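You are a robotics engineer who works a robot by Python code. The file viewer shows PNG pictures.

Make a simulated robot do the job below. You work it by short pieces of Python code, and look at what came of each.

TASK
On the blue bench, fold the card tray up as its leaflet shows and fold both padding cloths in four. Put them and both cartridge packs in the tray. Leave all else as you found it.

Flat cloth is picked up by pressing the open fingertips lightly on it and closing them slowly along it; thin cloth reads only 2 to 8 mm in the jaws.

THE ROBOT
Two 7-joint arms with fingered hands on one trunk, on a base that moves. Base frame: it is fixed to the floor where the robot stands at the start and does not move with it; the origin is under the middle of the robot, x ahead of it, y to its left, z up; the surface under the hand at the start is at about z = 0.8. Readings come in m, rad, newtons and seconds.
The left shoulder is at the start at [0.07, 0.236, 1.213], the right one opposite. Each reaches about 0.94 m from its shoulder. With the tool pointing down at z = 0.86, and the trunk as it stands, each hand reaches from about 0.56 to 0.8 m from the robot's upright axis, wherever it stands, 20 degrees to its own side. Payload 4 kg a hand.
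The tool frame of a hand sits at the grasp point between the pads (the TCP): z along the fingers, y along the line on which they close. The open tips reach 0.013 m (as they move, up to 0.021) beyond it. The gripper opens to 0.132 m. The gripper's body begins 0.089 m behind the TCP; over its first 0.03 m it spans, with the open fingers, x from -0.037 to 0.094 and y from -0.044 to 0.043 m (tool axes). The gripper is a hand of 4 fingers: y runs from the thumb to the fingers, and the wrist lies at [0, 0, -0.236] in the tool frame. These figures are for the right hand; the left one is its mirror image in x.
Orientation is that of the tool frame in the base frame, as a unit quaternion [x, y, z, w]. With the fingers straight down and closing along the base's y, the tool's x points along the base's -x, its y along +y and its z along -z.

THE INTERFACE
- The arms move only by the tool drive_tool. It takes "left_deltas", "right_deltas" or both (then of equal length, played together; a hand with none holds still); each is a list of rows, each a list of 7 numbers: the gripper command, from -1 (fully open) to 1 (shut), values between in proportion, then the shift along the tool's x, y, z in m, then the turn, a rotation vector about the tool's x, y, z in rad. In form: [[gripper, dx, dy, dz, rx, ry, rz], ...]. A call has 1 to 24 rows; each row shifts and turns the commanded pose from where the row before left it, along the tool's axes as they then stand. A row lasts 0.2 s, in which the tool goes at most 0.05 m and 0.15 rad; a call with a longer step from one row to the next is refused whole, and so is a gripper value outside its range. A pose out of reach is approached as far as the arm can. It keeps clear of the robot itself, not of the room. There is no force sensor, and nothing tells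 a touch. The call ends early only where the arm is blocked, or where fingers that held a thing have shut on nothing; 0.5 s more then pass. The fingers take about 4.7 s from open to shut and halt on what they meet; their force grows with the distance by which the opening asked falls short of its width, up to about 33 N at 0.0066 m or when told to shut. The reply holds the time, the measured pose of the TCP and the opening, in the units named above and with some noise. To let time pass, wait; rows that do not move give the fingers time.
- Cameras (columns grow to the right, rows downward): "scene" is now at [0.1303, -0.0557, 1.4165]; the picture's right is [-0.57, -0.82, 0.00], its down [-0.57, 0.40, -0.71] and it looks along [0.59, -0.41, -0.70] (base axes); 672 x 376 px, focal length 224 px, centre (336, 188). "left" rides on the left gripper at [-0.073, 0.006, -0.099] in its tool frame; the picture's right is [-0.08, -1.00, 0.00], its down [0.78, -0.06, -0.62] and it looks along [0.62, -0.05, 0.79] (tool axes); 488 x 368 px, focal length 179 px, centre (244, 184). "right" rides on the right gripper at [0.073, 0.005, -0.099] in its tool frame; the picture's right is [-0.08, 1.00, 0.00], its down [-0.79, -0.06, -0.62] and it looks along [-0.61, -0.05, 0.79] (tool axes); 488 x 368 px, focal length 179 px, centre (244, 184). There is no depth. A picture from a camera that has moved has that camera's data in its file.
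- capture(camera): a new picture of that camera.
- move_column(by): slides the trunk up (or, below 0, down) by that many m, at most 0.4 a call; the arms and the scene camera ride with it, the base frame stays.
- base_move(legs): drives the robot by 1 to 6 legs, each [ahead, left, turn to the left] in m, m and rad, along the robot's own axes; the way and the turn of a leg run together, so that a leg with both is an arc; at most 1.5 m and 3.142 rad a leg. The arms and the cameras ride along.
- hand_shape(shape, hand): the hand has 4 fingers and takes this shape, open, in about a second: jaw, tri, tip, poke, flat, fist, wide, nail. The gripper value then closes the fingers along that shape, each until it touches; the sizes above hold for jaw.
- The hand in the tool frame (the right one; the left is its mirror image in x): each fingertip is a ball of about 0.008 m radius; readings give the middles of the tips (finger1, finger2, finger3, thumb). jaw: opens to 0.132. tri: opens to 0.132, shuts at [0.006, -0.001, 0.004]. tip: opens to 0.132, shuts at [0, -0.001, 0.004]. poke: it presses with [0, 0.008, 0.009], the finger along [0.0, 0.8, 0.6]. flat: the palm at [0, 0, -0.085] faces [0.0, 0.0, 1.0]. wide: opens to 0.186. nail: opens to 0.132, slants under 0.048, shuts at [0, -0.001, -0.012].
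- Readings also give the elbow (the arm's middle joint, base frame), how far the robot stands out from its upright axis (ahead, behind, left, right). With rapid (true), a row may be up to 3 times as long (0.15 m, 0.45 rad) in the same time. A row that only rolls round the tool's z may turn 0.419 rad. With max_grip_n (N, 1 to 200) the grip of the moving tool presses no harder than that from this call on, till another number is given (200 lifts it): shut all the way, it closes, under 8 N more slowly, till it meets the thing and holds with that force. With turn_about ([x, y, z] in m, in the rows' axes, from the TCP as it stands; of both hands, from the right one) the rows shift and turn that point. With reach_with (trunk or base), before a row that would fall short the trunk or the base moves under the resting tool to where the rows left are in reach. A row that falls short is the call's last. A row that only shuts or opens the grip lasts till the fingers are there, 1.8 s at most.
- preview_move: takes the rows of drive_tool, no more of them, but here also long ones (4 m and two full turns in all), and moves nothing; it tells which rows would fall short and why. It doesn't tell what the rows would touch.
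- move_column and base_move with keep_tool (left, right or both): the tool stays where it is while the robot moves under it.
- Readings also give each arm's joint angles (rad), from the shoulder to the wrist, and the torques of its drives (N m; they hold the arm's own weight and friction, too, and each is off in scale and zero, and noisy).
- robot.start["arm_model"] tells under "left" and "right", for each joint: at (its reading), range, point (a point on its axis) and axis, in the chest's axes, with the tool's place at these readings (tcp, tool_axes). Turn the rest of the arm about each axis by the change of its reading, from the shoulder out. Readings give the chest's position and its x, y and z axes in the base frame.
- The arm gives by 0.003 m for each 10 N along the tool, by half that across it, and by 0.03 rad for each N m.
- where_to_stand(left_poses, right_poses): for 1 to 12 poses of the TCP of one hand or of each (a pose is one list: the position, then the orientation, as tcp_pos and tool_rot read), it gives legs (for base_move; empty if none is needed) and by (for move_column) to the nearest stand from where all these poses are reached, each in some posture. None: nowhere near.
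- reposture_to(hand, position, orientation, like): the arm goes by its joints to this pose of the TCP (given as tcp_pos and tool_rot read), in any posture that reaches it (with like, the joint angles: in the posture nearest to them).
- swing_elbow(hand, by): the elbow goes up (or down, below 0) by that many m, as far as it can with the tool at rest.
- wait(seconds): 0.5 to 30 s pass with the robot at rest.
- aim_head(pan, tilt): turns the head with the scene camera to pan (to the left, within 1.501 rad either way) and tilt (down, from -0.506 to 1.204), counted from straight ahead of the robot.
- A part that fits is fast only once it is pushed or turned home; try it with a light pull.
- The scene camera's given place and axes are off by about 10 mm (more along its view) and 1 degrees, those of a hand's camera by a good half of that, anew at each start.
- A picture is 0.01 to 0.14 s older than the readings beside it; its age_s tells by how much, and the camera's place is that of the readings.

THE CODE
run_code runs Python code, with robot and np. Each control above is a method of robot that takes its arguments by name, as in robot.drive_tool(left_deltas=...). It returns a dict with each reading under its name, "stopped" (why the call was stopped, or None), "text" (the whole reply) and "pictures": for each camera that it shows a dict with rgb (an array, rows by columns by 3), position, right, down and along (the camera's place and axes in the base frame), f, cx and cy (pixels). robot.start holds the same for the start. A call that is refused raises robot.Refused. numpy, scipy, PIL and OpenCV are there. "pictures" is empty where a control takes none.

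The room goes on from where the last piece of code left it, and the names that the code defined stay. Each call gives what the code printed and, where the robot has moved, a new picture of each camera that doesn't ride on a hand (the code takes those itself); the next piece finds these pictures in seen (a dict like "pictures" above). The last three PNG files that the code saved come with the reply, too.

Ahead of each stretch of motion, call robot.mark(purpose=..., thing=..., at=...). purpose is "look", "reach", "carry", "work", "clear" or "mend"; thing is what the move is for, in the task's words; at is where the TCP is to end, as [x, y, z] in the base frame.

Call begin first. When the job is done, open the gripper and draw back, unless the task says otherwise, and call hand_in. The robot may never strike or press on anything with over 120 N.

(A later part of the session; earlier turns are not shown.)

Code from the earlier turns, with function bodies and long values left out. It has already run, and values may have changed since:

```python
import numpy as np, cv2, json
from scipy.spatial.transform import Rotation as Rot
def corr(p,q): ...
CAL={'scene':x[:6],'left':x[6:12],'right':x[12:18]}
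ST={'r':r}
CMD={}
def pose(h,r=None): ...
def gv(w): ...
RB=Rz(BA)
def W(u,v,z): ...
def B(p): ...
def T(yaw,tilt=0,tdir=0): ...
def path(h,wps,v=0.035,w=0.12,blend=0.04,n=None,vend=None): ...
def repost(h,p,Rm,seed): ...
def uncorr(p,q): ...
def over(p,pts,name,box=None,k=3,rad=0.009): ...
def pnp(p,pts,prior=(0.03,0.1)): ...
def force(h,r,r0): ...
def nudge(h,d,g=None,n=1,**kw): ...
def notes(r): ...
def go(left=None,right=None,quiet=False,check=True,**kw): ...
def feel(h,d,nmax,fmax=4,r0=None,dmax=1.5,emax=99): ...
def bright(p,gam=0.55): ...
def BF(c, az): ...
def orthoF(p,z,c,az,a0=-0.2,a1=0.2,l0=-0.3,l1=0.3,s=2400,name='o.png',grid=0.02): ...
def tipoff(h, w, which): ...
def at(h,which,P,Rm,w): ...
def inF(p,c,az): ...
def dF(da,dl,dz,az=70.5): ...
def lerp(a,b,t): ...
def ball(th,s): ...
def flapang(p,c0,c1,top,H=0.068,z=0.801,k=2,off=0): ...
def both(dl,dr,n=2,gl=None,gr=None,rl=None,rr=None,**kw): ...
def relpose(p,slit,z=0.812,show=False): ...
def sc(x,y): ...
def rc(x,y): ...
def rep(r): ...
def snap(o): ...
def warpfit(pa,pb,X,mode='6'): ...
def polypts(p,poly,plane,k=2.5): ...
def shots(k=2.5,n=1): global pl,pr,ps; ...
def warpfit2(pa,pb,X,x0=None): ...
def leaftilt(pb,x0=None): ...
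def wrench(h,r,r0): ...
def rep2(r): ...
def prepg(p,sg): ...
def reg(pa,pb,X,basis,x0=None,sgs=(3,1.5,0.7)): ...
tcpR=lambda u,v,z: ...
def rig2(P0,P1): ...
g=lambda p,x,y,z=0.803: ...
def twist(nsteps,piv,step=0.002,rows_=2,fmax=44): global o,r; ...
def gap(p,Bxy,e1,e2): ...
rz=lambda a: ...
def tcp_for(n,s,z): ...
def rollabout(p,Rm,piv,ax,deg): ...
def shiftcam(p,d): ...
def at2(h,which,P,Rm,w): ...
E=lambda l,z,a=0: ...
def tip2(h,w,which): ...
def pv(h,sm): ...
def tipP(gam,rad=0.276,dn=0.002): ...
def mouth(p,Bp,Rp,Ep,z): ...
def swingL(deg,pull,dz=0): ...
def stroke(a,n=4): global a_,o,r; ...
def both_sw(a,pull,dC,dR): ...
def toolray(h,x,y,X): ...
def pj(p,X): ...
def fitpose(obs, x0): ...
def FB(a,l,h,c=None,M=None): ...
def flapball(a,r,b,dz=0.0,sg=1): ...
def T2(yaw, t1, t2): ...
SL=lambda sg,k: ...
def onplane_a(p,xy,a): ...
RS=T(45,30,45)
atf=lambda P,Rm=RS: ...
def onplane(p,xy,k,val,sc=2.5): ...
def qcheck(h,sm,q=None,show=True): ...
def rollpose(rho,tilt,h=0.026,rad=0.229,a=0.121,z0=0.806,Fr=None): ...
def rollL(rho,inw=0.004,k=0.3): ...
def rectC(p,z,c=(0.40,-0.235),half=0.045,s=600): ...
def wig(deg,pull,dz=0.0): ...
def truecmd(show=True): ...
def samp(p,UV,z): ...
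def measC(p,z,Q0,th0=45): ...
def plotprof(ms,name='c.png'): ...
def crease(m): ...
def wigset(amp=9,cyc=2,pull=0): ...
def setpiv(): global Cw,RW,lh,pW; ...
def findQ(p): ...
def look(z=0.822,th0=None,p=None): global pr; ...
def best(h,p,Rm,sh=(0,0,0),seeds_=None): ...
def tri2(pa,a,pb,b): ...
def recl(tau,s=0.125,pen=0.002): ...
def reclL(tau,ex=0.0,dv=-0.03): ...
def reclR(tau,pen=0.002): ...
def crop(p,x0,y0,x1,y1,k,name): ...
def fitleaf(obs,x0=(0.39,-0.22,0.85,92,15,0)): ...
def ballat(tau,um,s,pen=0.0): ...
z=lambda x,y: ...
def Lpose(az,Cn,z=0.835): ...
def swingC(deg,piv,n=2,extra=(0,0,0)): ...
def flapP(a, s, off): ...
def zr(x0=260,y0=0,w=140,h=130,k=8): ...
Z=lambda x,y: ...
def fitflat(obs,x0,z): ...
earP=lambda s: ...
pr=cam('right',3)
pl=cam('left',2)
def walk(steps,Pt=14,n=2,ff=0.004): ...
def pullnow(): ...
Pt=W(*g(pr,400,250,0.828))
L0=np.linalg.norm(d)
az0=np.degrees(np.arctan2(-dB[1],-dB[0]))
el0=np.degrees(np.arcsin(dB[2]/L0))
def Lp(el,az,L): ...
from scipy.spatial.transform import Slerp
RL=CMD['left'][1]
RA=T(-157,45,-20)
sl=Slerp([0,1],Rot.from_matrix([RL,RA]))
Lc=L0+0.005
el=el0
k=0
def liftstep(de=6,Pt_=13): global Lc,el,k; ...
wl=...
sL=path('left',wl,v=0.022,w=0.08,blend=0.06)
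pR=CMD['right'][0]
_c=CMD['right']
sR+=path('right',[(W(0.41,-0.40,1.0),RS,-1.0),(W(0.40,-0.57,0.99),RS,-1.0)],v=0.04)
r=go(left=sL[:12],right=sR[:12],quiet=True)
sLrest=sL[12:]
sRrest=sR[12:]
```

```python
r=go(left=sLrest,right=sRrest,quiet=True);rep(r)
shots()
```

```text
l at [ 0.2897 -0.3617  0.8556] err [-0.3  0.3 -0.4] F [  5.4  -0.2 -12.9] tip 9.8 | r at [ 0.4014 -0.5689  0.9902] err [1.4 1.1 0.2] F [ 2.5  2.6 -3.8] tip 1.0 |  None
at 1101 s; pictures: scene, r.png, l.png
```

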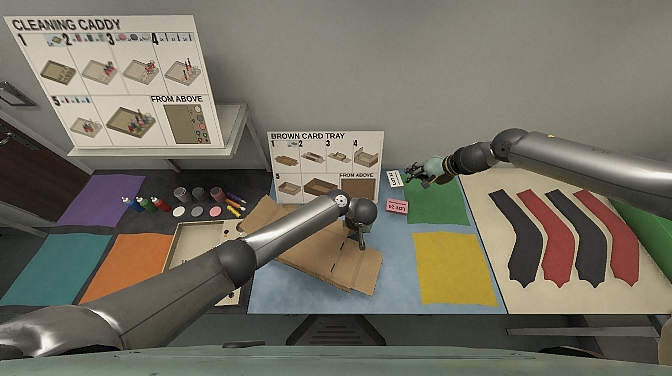

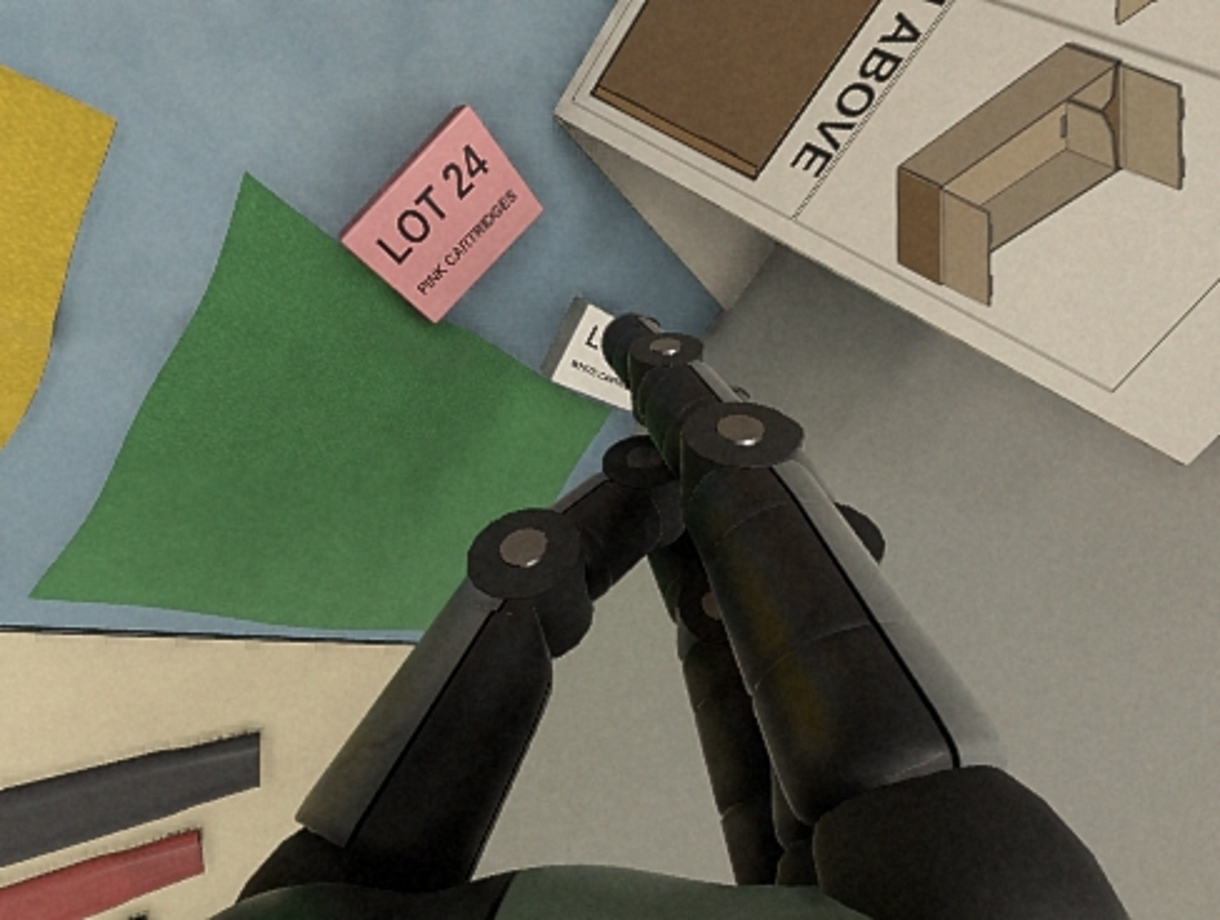

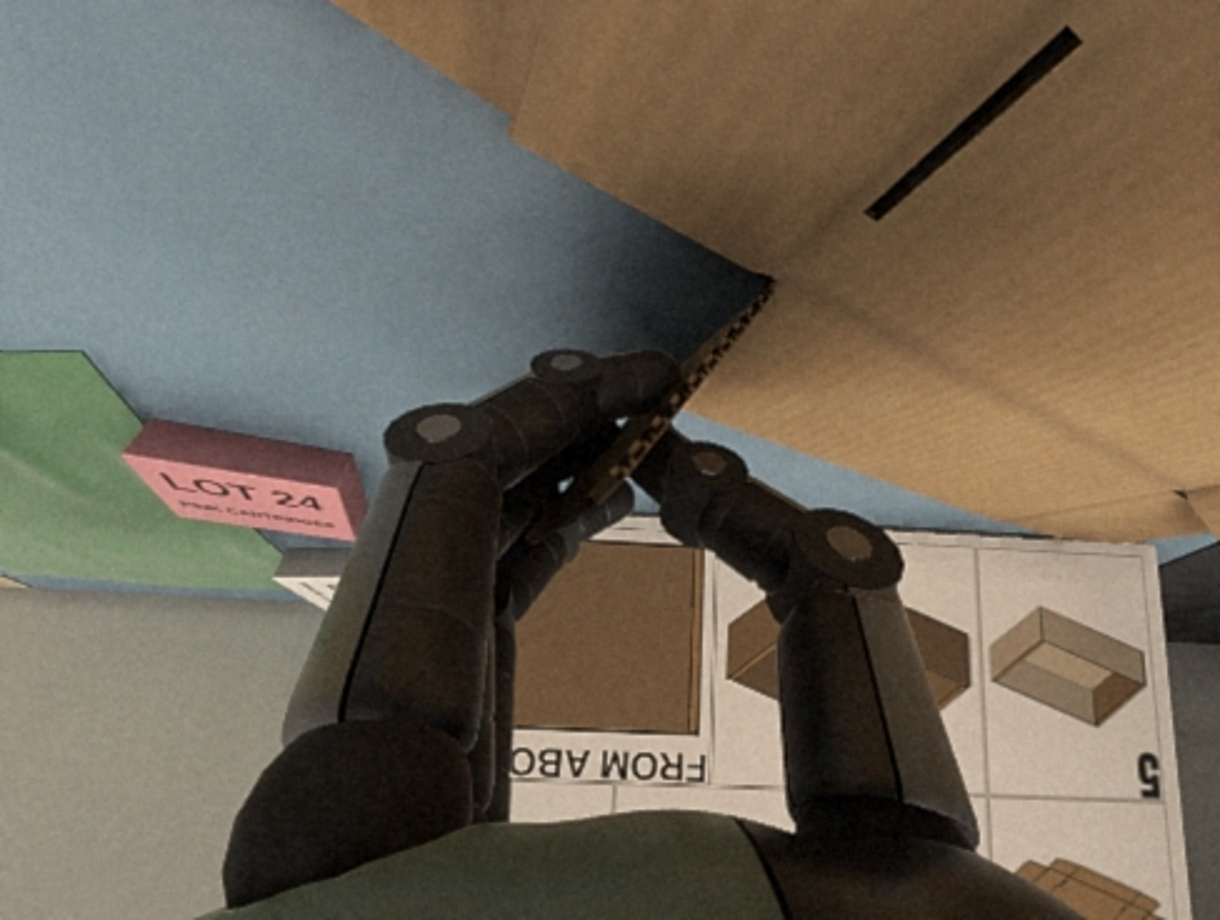

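```python
ps=corr(seen['scene'],CAL['scene'])
crop(ps,230,170,420,320,6,'z2.png')
x,Mb=fitpose([(pl,2.5,(873,213),SL(-1,0)),(pl,2.5,(1073,35),SL(-1,1)),(pl,2.5,(774,279),(0.0875,-0.112,0)),(pl,2.5,(1182,493),(0.0875,0.112,0)),(pl,2.5,(512,138),(0.0875,-0.184,0))],(0.22,-0.22,0.82,65,0,0));c3=x[:3]
print('ear tip',c3+Mb@np.array([0.145,0.184,0]),'pinch',Mb.T@(B(pose('left')[0])-c3))
```

```text
[ 0.2204 -0.1925  0.847  68.3418 18.4455  0.8812] rms 1.16
ear tip [ 0.4164 -0.0716  0.804 ] pinch [ 0.1171 -0.1315  0.0502]
at 1101 s; pictures: z2.png
```

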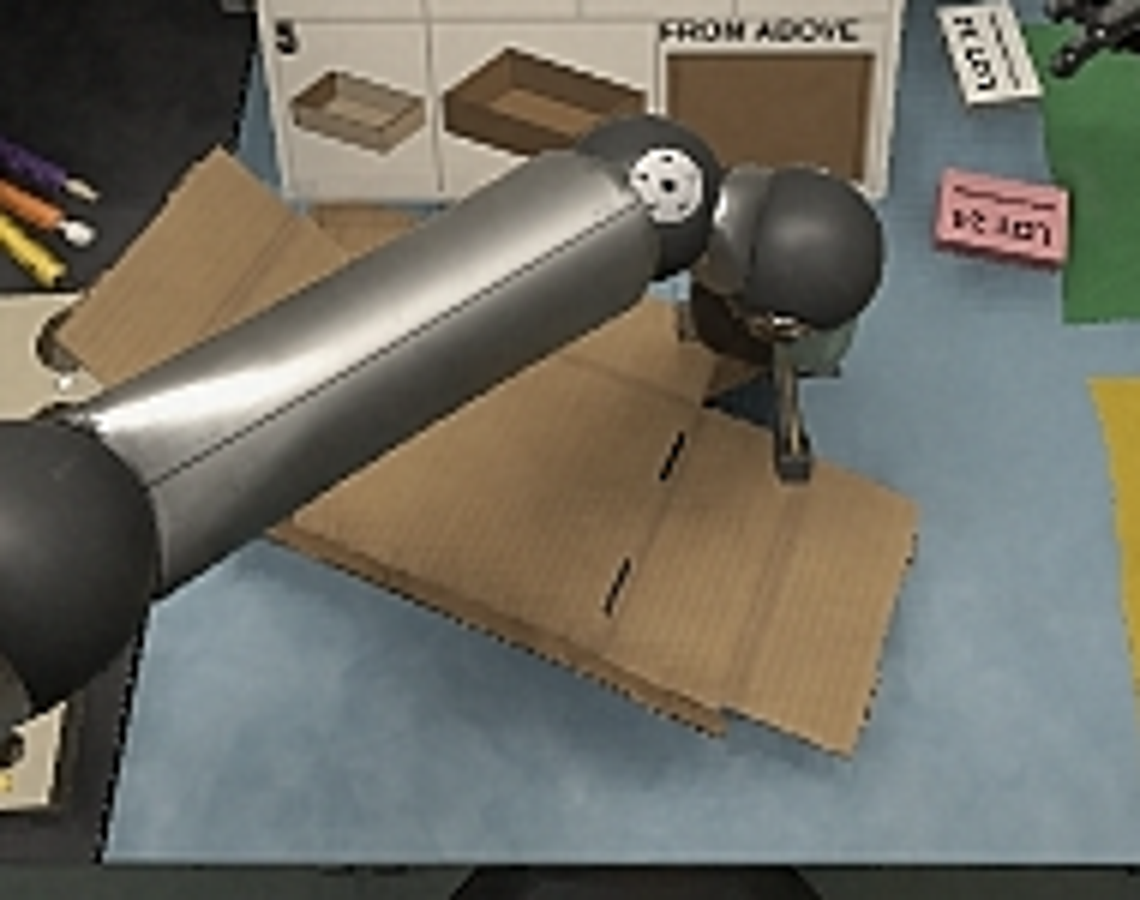

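```python
pL,RL=CMD['left']
R1=Rot.from_rotvec([0,0,np.radians(24)]).as_matrix()@RL
lax=RB@np.array([0,1.,0])
R2=Rot.from_rotvec(-lax*np.radians(16)).as_matrix()@R1
sL=path('left',[(W(0.283,-0.372,0.857),Rot.from_rotvec([0,0,np.radians(12)]).as_matrix()@RL,1.0),(W(0.286,-0.378,0.857),R2,1.0)],w=0.07)
print(len(sL));qcheck('left',sL)
r=go(left=sL,quiet=True);rep(r)
shots()
```

```text
10
maxerr 0.0002 at 9, min margin 0.36, qend [ 0.61  0.01 -1.45  1.24 -0.32 -1.33  0.59]
l at [ 0.2865 -0.3777  0.8563] err [ 0.5  0.3 -0.7] F [ 5.1  2.9 -9.3] tip 12.2 | r at [ 0.4015 -0.5689  0.99  ] err [ 1.5  1.1 -0. ] F [ 2.   2.7 -3.3] tip 1.0 |  None
at 1104 s; pictures: scene, r.png, l.png
```

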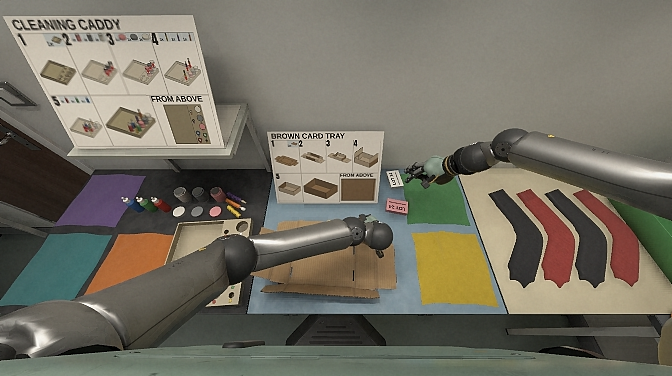

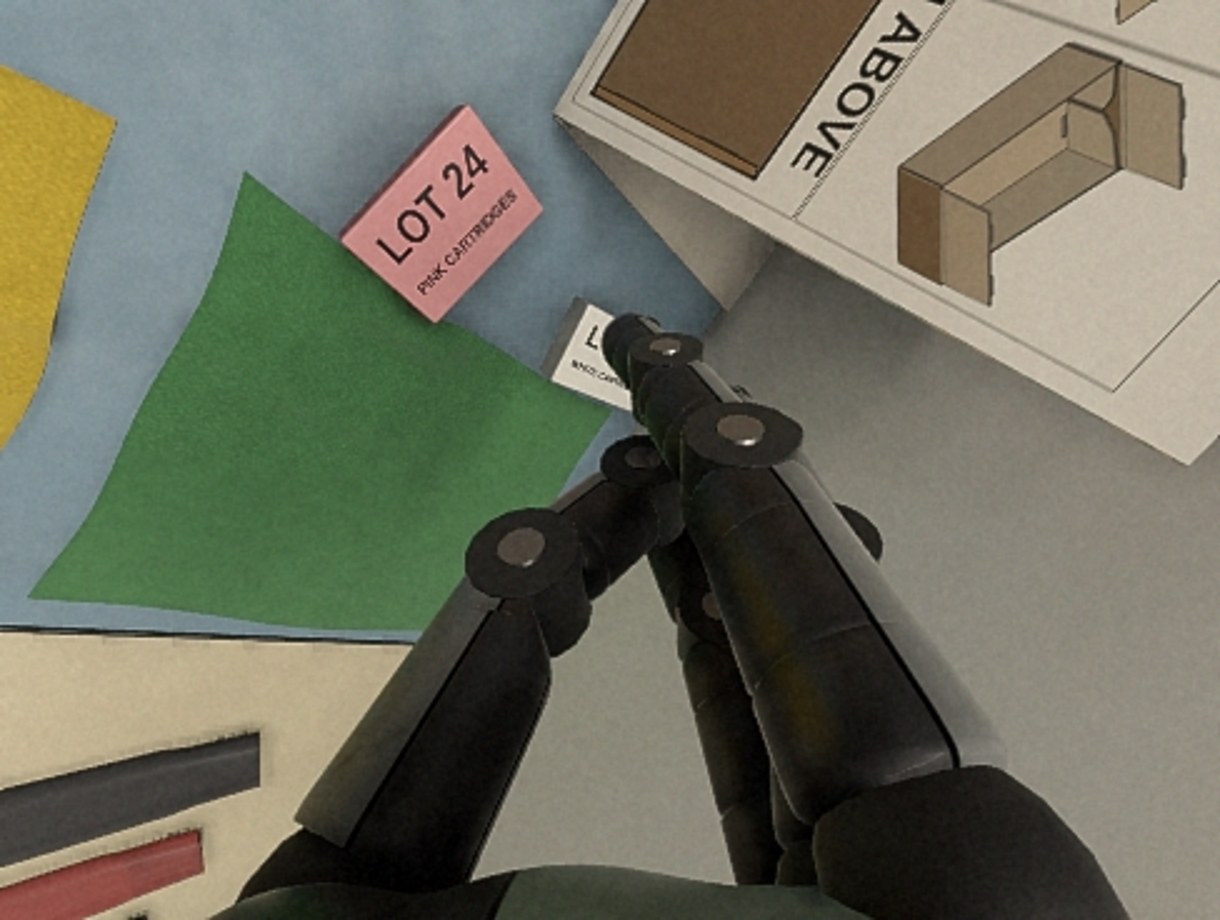

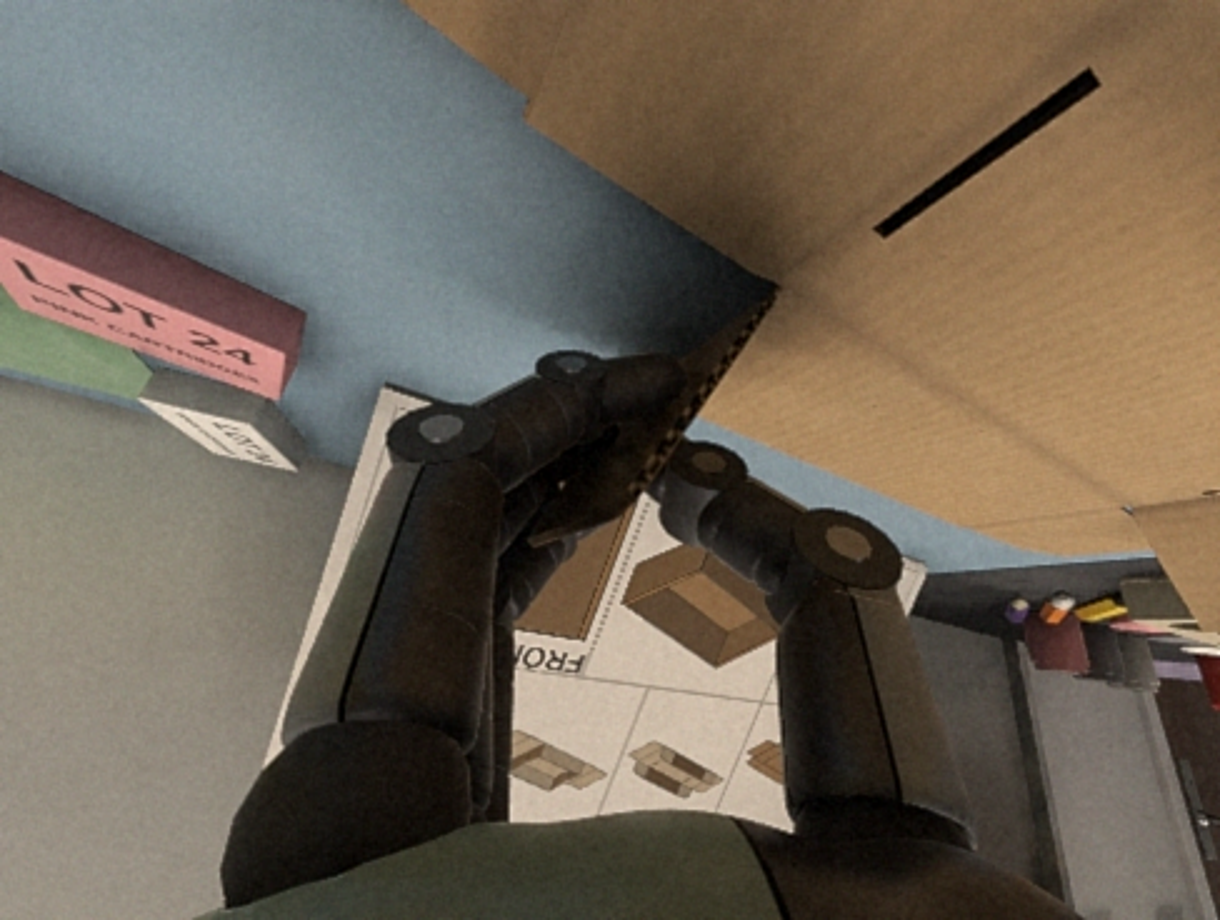

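```python
ps=corr(seen['scene'],CAL['scene'])
crop(ps,240,200,420,320,6,'z2.png')
x,Mb=fitpose([(pl,2.5,(880,232),SL(-1,0)),(pl,2.5,(1095,77),SL(-1,1)),(pl,2.5,(777,288),(0.0875,-0.112,0)),(pl,2.5,(1127,509),(0.0875,0.112,0)),(pl,2.5,(526,120),(0.0875,-0.184,0))],(0.17,-0.24,0.81,88,0,0));c3=x[:3]
print('pinch',Mb.T@(B(pose('left')[0])-c3))
print(np.round(ST['r']['left_fingertips'],3))
```

```text
[ 0.1732 -0.2407  0.8172 87.0087  4.3213  0.8919] rms 1.27
pinch [ 0.1168 -0.1303  0.05  ]
[[-0.023 -0.003 -0.003]
 [-0.     0.011  0.006]
 [ 0.024  0.005  0.006]
 [-0.001 -0.004  0.   ]]
at 1104 s; pictures: z2.png
```

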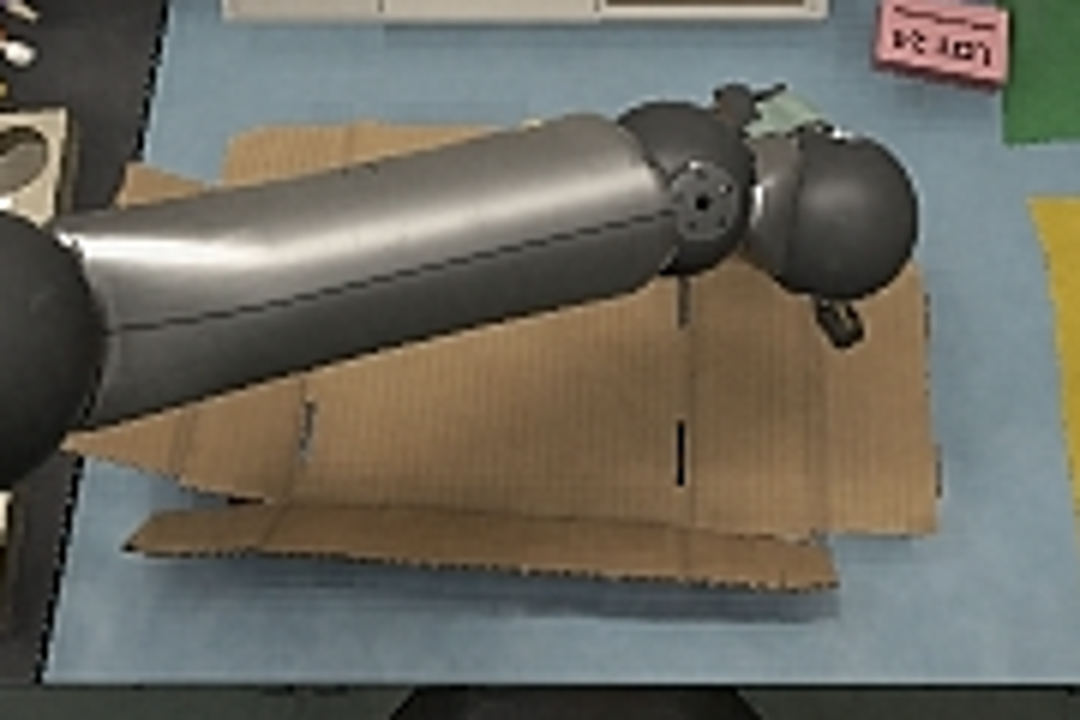

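```python
F_=BF((0.173,-0.241),87.0)
pL,RL=CMD['left'];lax=RB@np.array([np.cos(np.radians(87)),np.sin(np.radians(87)),0])
hp=F_(0.089,-0.13,0.807)
def arcL(a): return rollabout(pL,RL,hp,lax,-a)[0]
sL=[(arcL(a),RL,1.0) for a in np.linspace(0,84,13)[1:]]
qcheck('left',sL);print(np.round(B(sL[-1][0]),3))
f1=np.array([0.0224,0.009,0.0139])
for RH in (T(45,30,45),T(60,35,60),T(70,35,70),T(80,35,80)):
    Pf=F_(0.02,-0.215,0.806+0.008)
    sR=path('right',[atf(Pf+RB@np.array([0.01,-0.04,0.07]),RH),atf(Pf+[0,0,0.004],RH)],v=0.04)
    qcheck('right',sR);print(np.round([B(sR[-1][0]+RH@np.array(t)) for t in ST['r']['right_fingertips']],3).tolist())
```

```text
maxerr 0.0001 at 11, min margin 0.42, qend [ 0.55  0.06 -1.6   1.39 -0.26 -1.43  0.69]
[ 0.209 -0.374  0.843]
maxerr 0.0001 at 6, min margin 0.48, qend [ 0.69  0.96 -1.9   1.87  0.05 -0.52  1.02]
[[0.146, -0.427, 0.818], [0.178, -0.428, 0.83], [0.179, -0.458, 0.817], [0.165, -0.439, 0.844]]
maxerr 0.0000 at 6, min margin 0.57, qend [ 0.71  1.   -1.9   1.78  0.01 -0.23  0.81]
[[0.14, -0.437, 0.817], [0.17, -0.431, 0.832], [0.18, -0.459, 0.817], [0.16, -0.446, 0.844]]
maxerr 0.0000 at 8, min margin 0.63, qend [ 0.76  1.   -1.9   1.73 -0.11 -0.1   0.71]
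[[0.137, -0.445, 0.817], [0.166, -0.433, 0.832], [0.18, -0.459, 0.817], [0.159, -0.45, 0.844]]
maxerr 0.0000 at 8, min margin 0.66, qend [ 0.82  0.98 -1.91  1.68 -0.22  0.02  0.6 ]
[[0.136, -0.453, 0.817], [0.162, -0.436, 0.832], [0.181, -0.46, 0.817], [0.158, -0.454, 0.844]]
at 1104 s; pictures: none, as the robot has not moved
```

```python
RH=T(70,35,70);Pf=F_(0.02,-0.215,0.814)
sR=path('right',[atf(Pf+RB@np.array([0.02,-0.05,0.08]),RH),atf(Pf+[0,0,0.005],RH)],v=0.04)
robot.mark(purpose='reach',thing='card tray flap, to hold the blank down',at=list(atf(Pf,RH)[0]))
r=go(right=sR,quiet=True);r00=r;rl0=r
for d in (0.005,0.003,0.002,0.002):
    r=nudge('right',(0,0,-d));F=rep(r)
    if F['right'][2]>5:break
```

```text
l at [ 0.2861 -0.3774  0.8555] err [ 0.1  0.6 -1.5] F [-0.3  0.1 -0.1] tip 0.0 | r at [ 0.1541 -0.4664  0.82  ] err [1.3 0.4 0.3] F [-0.2 -1.   2.8] tip 1.0 |  None
l at [ 0.286  -0.3775  0.8555] err [ 0.   0.5 -1.5] F [ 0.6 -0.3 -0.9] tip 1.0 | r at [ 0.1544 -0.4662  0.818 ] err [1.5 0.5 1.3] F [-0.5 -0.7  5.4] tip 1.0 |  None
at 1108 s; pictures: scene
```

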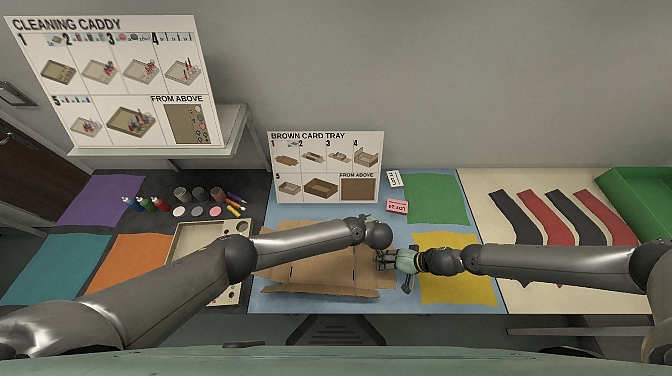

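```python
robot.mark(purpose='work',thing='far long wall of the card tray',at=list(sL[-1][0]))
pr_,Rr=CMD['right']
r=go(left=sL[:7],right=[(pr_+[0,0,-0.002],Rr,-1.0)],quiet=True,max_grip_n=200);rep(r)
shots()
```

```text
l at [ 0.2446 -0.3722  0.8624] err [ 7.   3.2 -0.8] F [13.7  2.6  0.1] tip 2.9 | r at [ 0.15   -0.4661  0.8175] err [-2.8  0.6  2.8] F [-7.8 -1.6 11.7] tip 1.1 |  None
at 1110 s; pictures: scene, r.png, l.png
```

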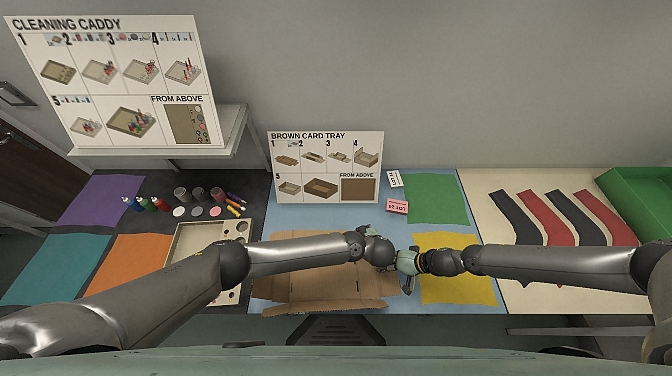

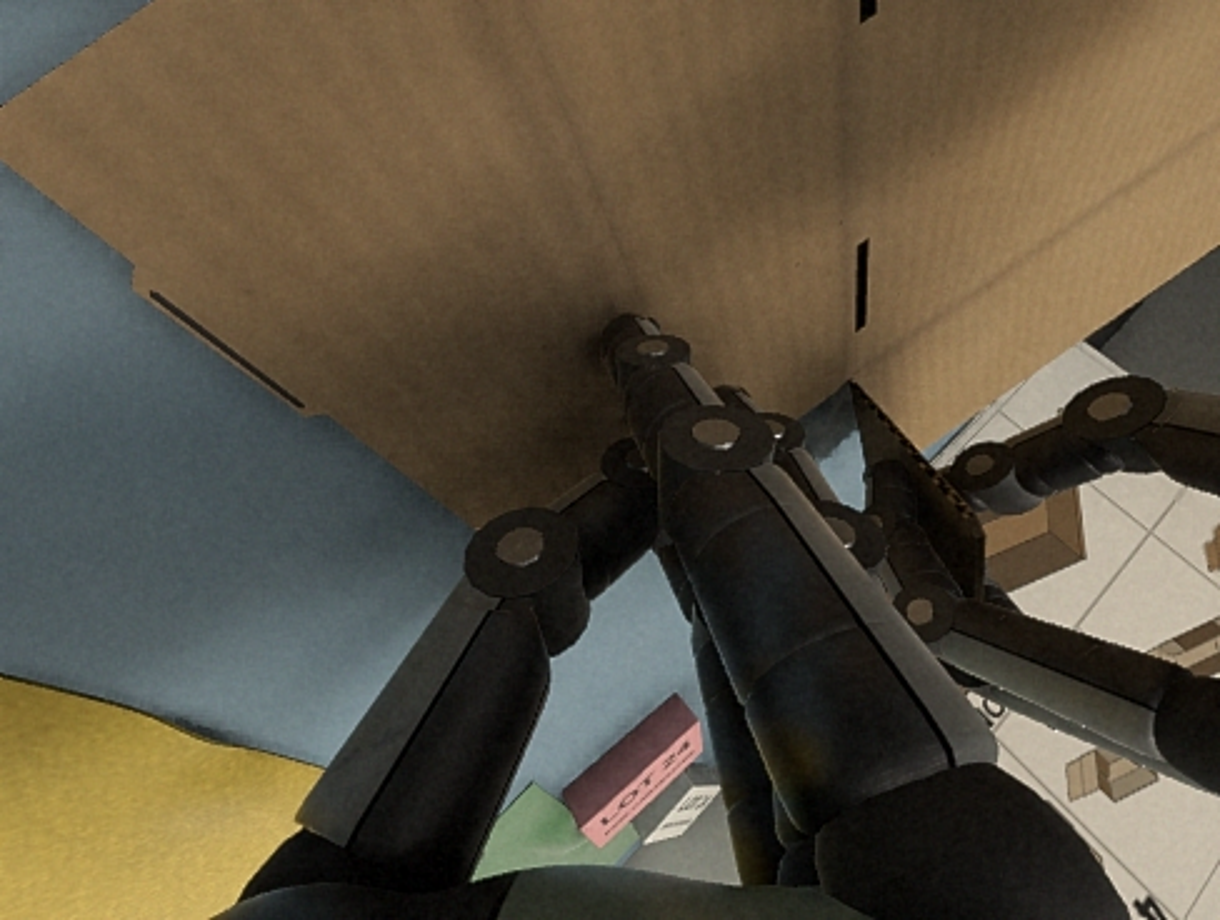

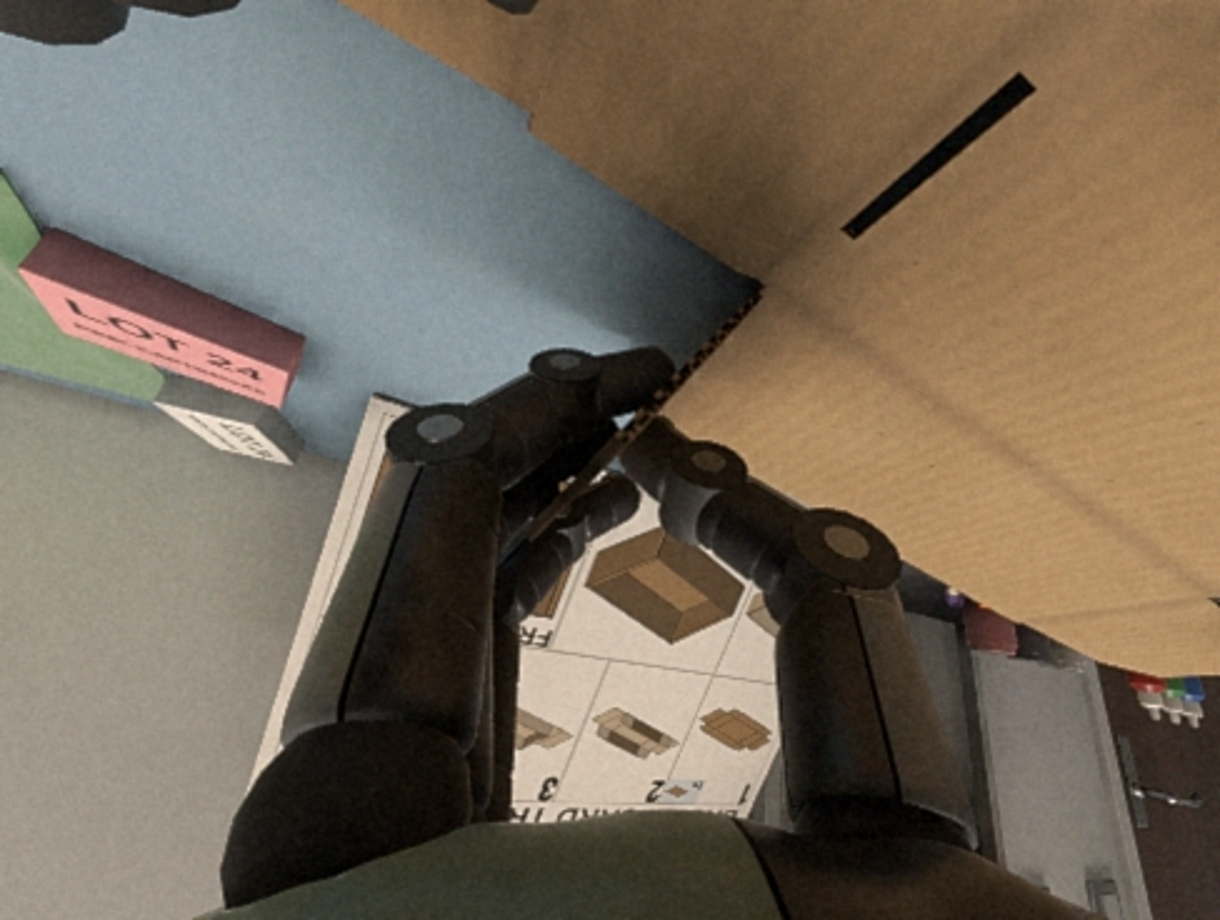

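```python
robot.mark(purpose='mend',thing='card tray blank, slid back and gripped anew',at=list(W(0.292,-0.377,0.856)))
pL,RL=CMD['left'];pr_,Rr=CMD['right']
sL=path('left',[(W(0.250,-0.373,0.860),RL,1.0),(W(0.292,-0.377,0.856),RL,1.0)],n=6,blend=0.005)
sR=path('right',[(pr_+[0,0,0.009],Rr,-1.0),(W(0.165,-0.467,0.825),Rr,-1.0)],n=6,blend=0.005)
r=go(left=sL,right=sR,quiet=True);rep(r)
pL=CMD['left'][0]
R5=Rot.from_rotvec(lax*np.radians(24)).as_matrix()@RL
sL=[(pL,RL,1.0)]+path('left',[(pL+[0,0,0.002],RL,gv(0.02)),(pL+RB@np.array([0,0,0.004]),R5,gv(0.032))],n=7)
sR=path('right',[(W(0.165,-0.467,0.8155),Rr,-1.0)],n=2)
r=go(left=sL,right=sR,quiet=True);rep(r);rl0=r
shots()
```

```text
l at [ 0.2918 -0.3761  0.8554] err [-0.2  0.9 -0.6] F [-0.5  0.2  1.4] tip 1.2 | r at [ 0.1662 -0.466   0.8241] err [ 1.2  1.  -0.9] F [-0.5 -0.9  0.1] tip 1.0 |  None
Traceback (most recent call last):
  File "code285", line 10, in <module>
    r=go(left=sL,right=sR,quiet=True);rep(r);rl0=r
  File "code30", line 11, in go
    r=robot.drive_tool(**{h+'_deltas':rows(h,s[i:i+m]) for h,s in sm.items()},**kw)
Refused: row 6 steps farther than a row can; nothing moved
at 1111 s; pictures: scene
```

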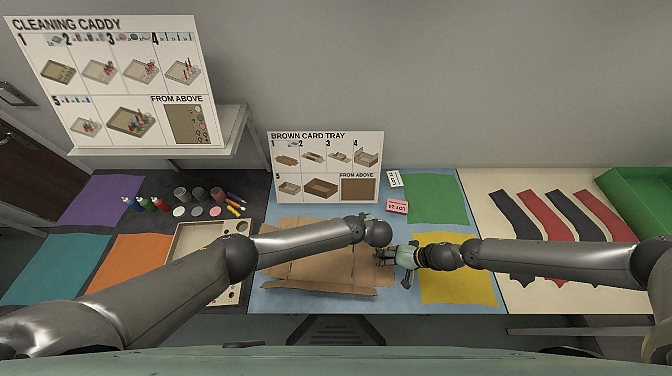

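```python
sL=[(pL,RL,1.0)]+path('left',[(pL+[0,0,0.002],RL,gv(0.02)),(pL+RB@np.array([0,0,0.004]),R5,gv(0.032))])
r=go(left=sL,right=sR,quiet=True);rep(r);rl0=r
shots()
```

```text
l at [ 0.2922 -0.3772  0.8591] err [ 0.2 -0.2 -0.9] F [ 3.4 -0.4 -4.1] tip 27.4 | r at [ 0.1673 -0.4639  0.8184] err [2.3 3.1 2.9] F [0.3 2.1 7.9] tip 2.8 |  None
at 1115 s; pictures: scene, r.png, l.png
```

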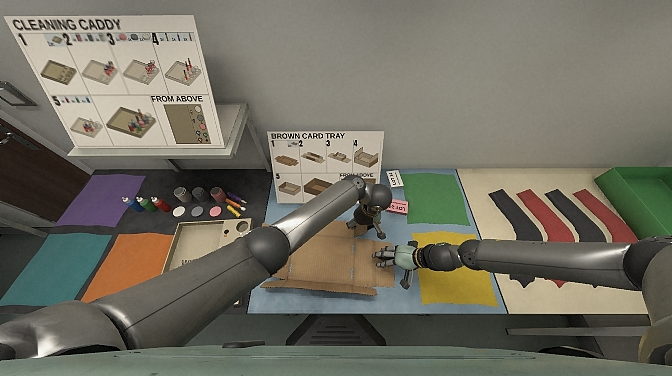

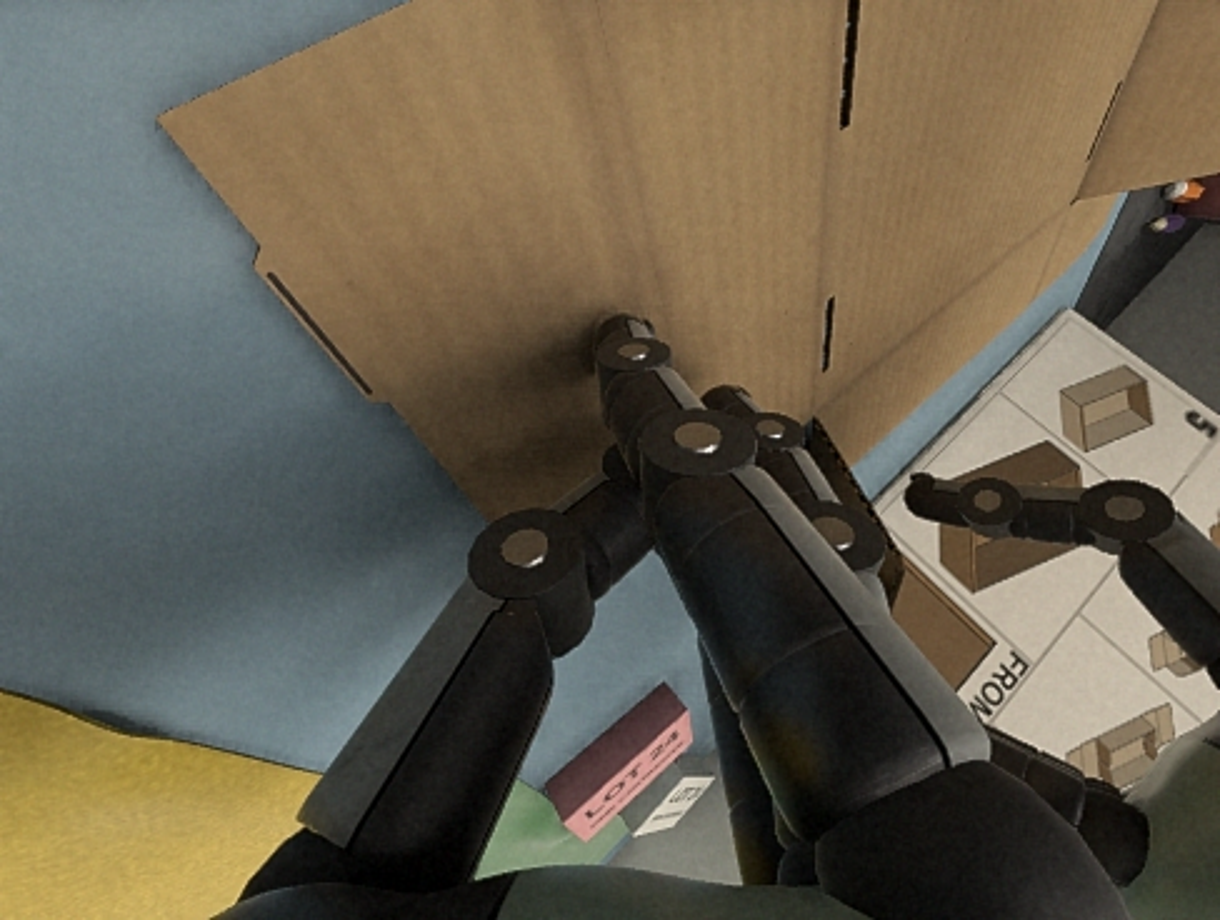

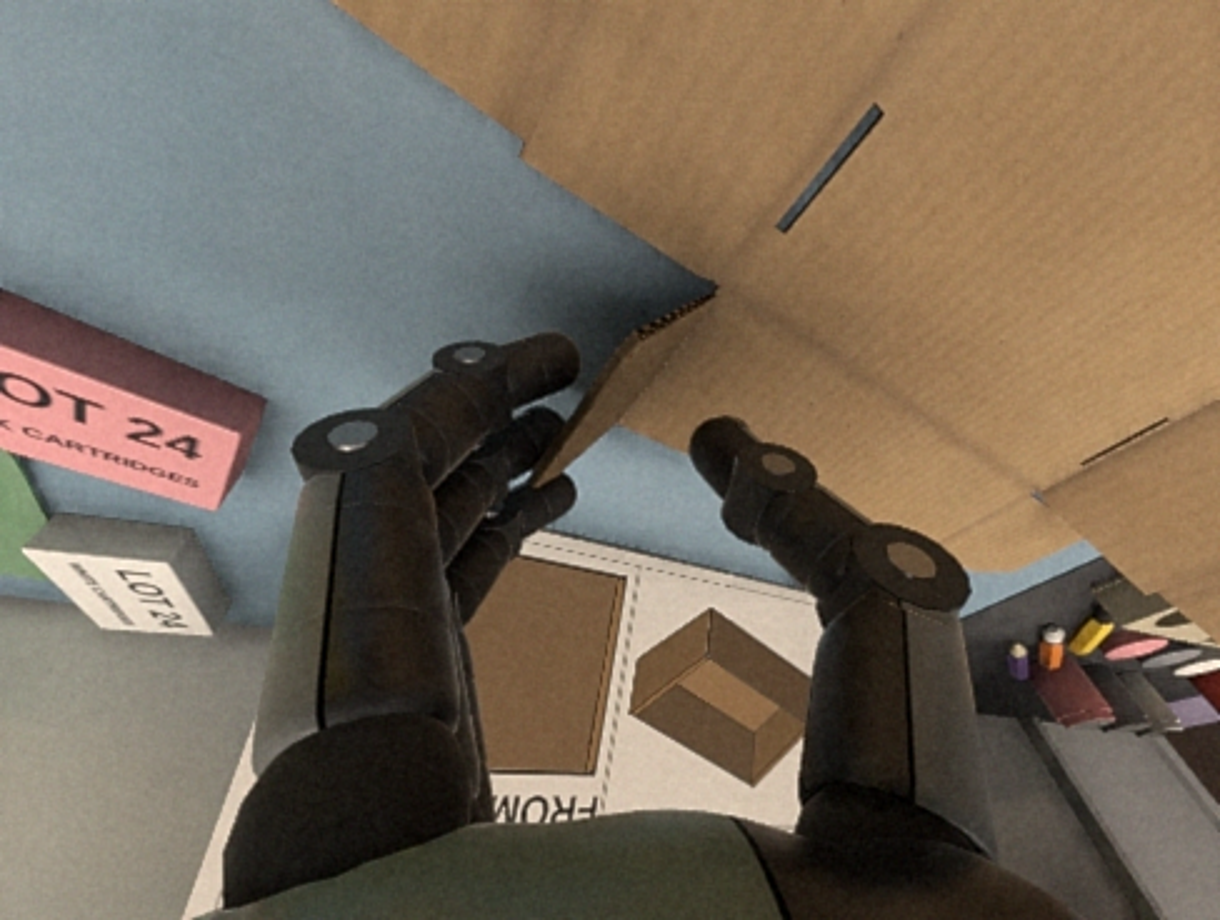

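```python
obsL=[(pl,2.5,(781,229),SL(-1,0)),(pl,2.5,(879,107),SL(-1,1)),(pl,2.5,(1082,464),SL(1,0)),(pl,2.5,(1167,420),SL(1,1)),(pl,2.5,(717,288),(0.0875,-0.112,0)),(pl,2.5,(1036,495),(0.0875,0.113,0))]
obsR=[(pr,2.5,(825,371),SL(-1,0)),(pr,2.5,(831,297),SL(-1,1)),(pr,2.5,(845,128),SL(-1,2)),(pr,2.5,(1088,160),SL(1,0)),(pr,2.5,(1121,82),SL(1,1))]
x,Mb=fitpose(obsL,(0.18,-0.24,0.81,86,0,0));c3=x[:3];xL=x
print('TCP in blank',Mb.T@(B(pose('left')[0])-c3));print(np.round(Mb.T@RB.T@CMD['left'][1],2))
for ang in (50,55,60,65,70):
    t=np.radians(ang);print(ang,[np.round(pj(pl,W(*(c3+Mb@np.array([a,-0.109-0.075*np.cos(t),0.075*np.sin(t)]))))*2.5) for a in (0.097,0.14)])
fitpose(obsR,x);
```

```text
[ 0.1843 -0.233   0.7981 85.102  -0.9072  2.0426] rms 1.05
TCP in blank [ 0.1208 -0.1322  0.0639]
[[ 0.88  0.47  0.07]
 [ 0.47 -0.88  0.1 ]
 [ 0.11 -0.05 -0.99]]
50 [array([596., 335.]), array([522., 450.])]
55 [array([616., 354.]), array([537., 466.])]
60 [array([636., 372.]), array([553., 481.])]
65 [array([658., 390.]), array([571., 495.])]
70 [array([680., 407.]), array([589., 509.])]
[ 0.1825 -0.2481  0.8105 82.3362 -0.1475  0.0238] rms 0.45
at 1115 s; pictures: none, as the robot has not moved
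```

```python
xf=fitflat(obsL,(0.18,-0.24,85),0.805);F_=BF(xf[:2],xf[2]);az=xf[2]
lax=RB@np.array([np.cos(np.radians(az)),np.sin(np.radians(az)),0])
Pp=F_(0.119,-0.131,0.805+0.041);hp=F_(0.089,-0.131,0.805)
R0_=T(az-180,5,az-90)
sL=path('left',[(Pp+[0,0,0.004],R0_,gv(0.022)),(Pp,R0_,gv(0.008))])
robot.mark(purpose='work',thing='far long wall of the card tray',at=list(Pp))
r=go(left=sL,quiet=True)
r=go(left=[(Pp,R0_,1.0)],quiet=True,max_grip_n=5);rl0=r;print(r['left_gripper_width'])
arc=lambda a:(rollabout(Pp,R0_,hp,lax,-a)[0],Rot.from_rotvec(-lax*np.radians(a*0.35)).as_matrix()@R0_,1.0)
SA=[arc(a) for a in np.linspace(0,88,12)[1:]]
qcheck('left',SA)
r=go(left=SA[:5],quiet=True);rep(r)
shots()
```

```text
flat [ 0.1839 -0.238  85.1766] rms 1.77
0.0073
maxerr 0.0000 at 5, min margin 0.31, qend [ 0.76  0.1  -1.9   1.44 -0.25 -1.25  0.51]
l at [ 0.2587 -0.3752  0.8548] err [ 0.5  0.6 -0.9] F [0.5 1.3 1.4] tip 3.9 | r at [ 0.1656 -0.4651  0.8173] err [0.6 1.9 1.8] F [-2.   0.8  5. ] tip 1.2 |  None
at 1120 s; pictures: scene, r.png, l.png
```

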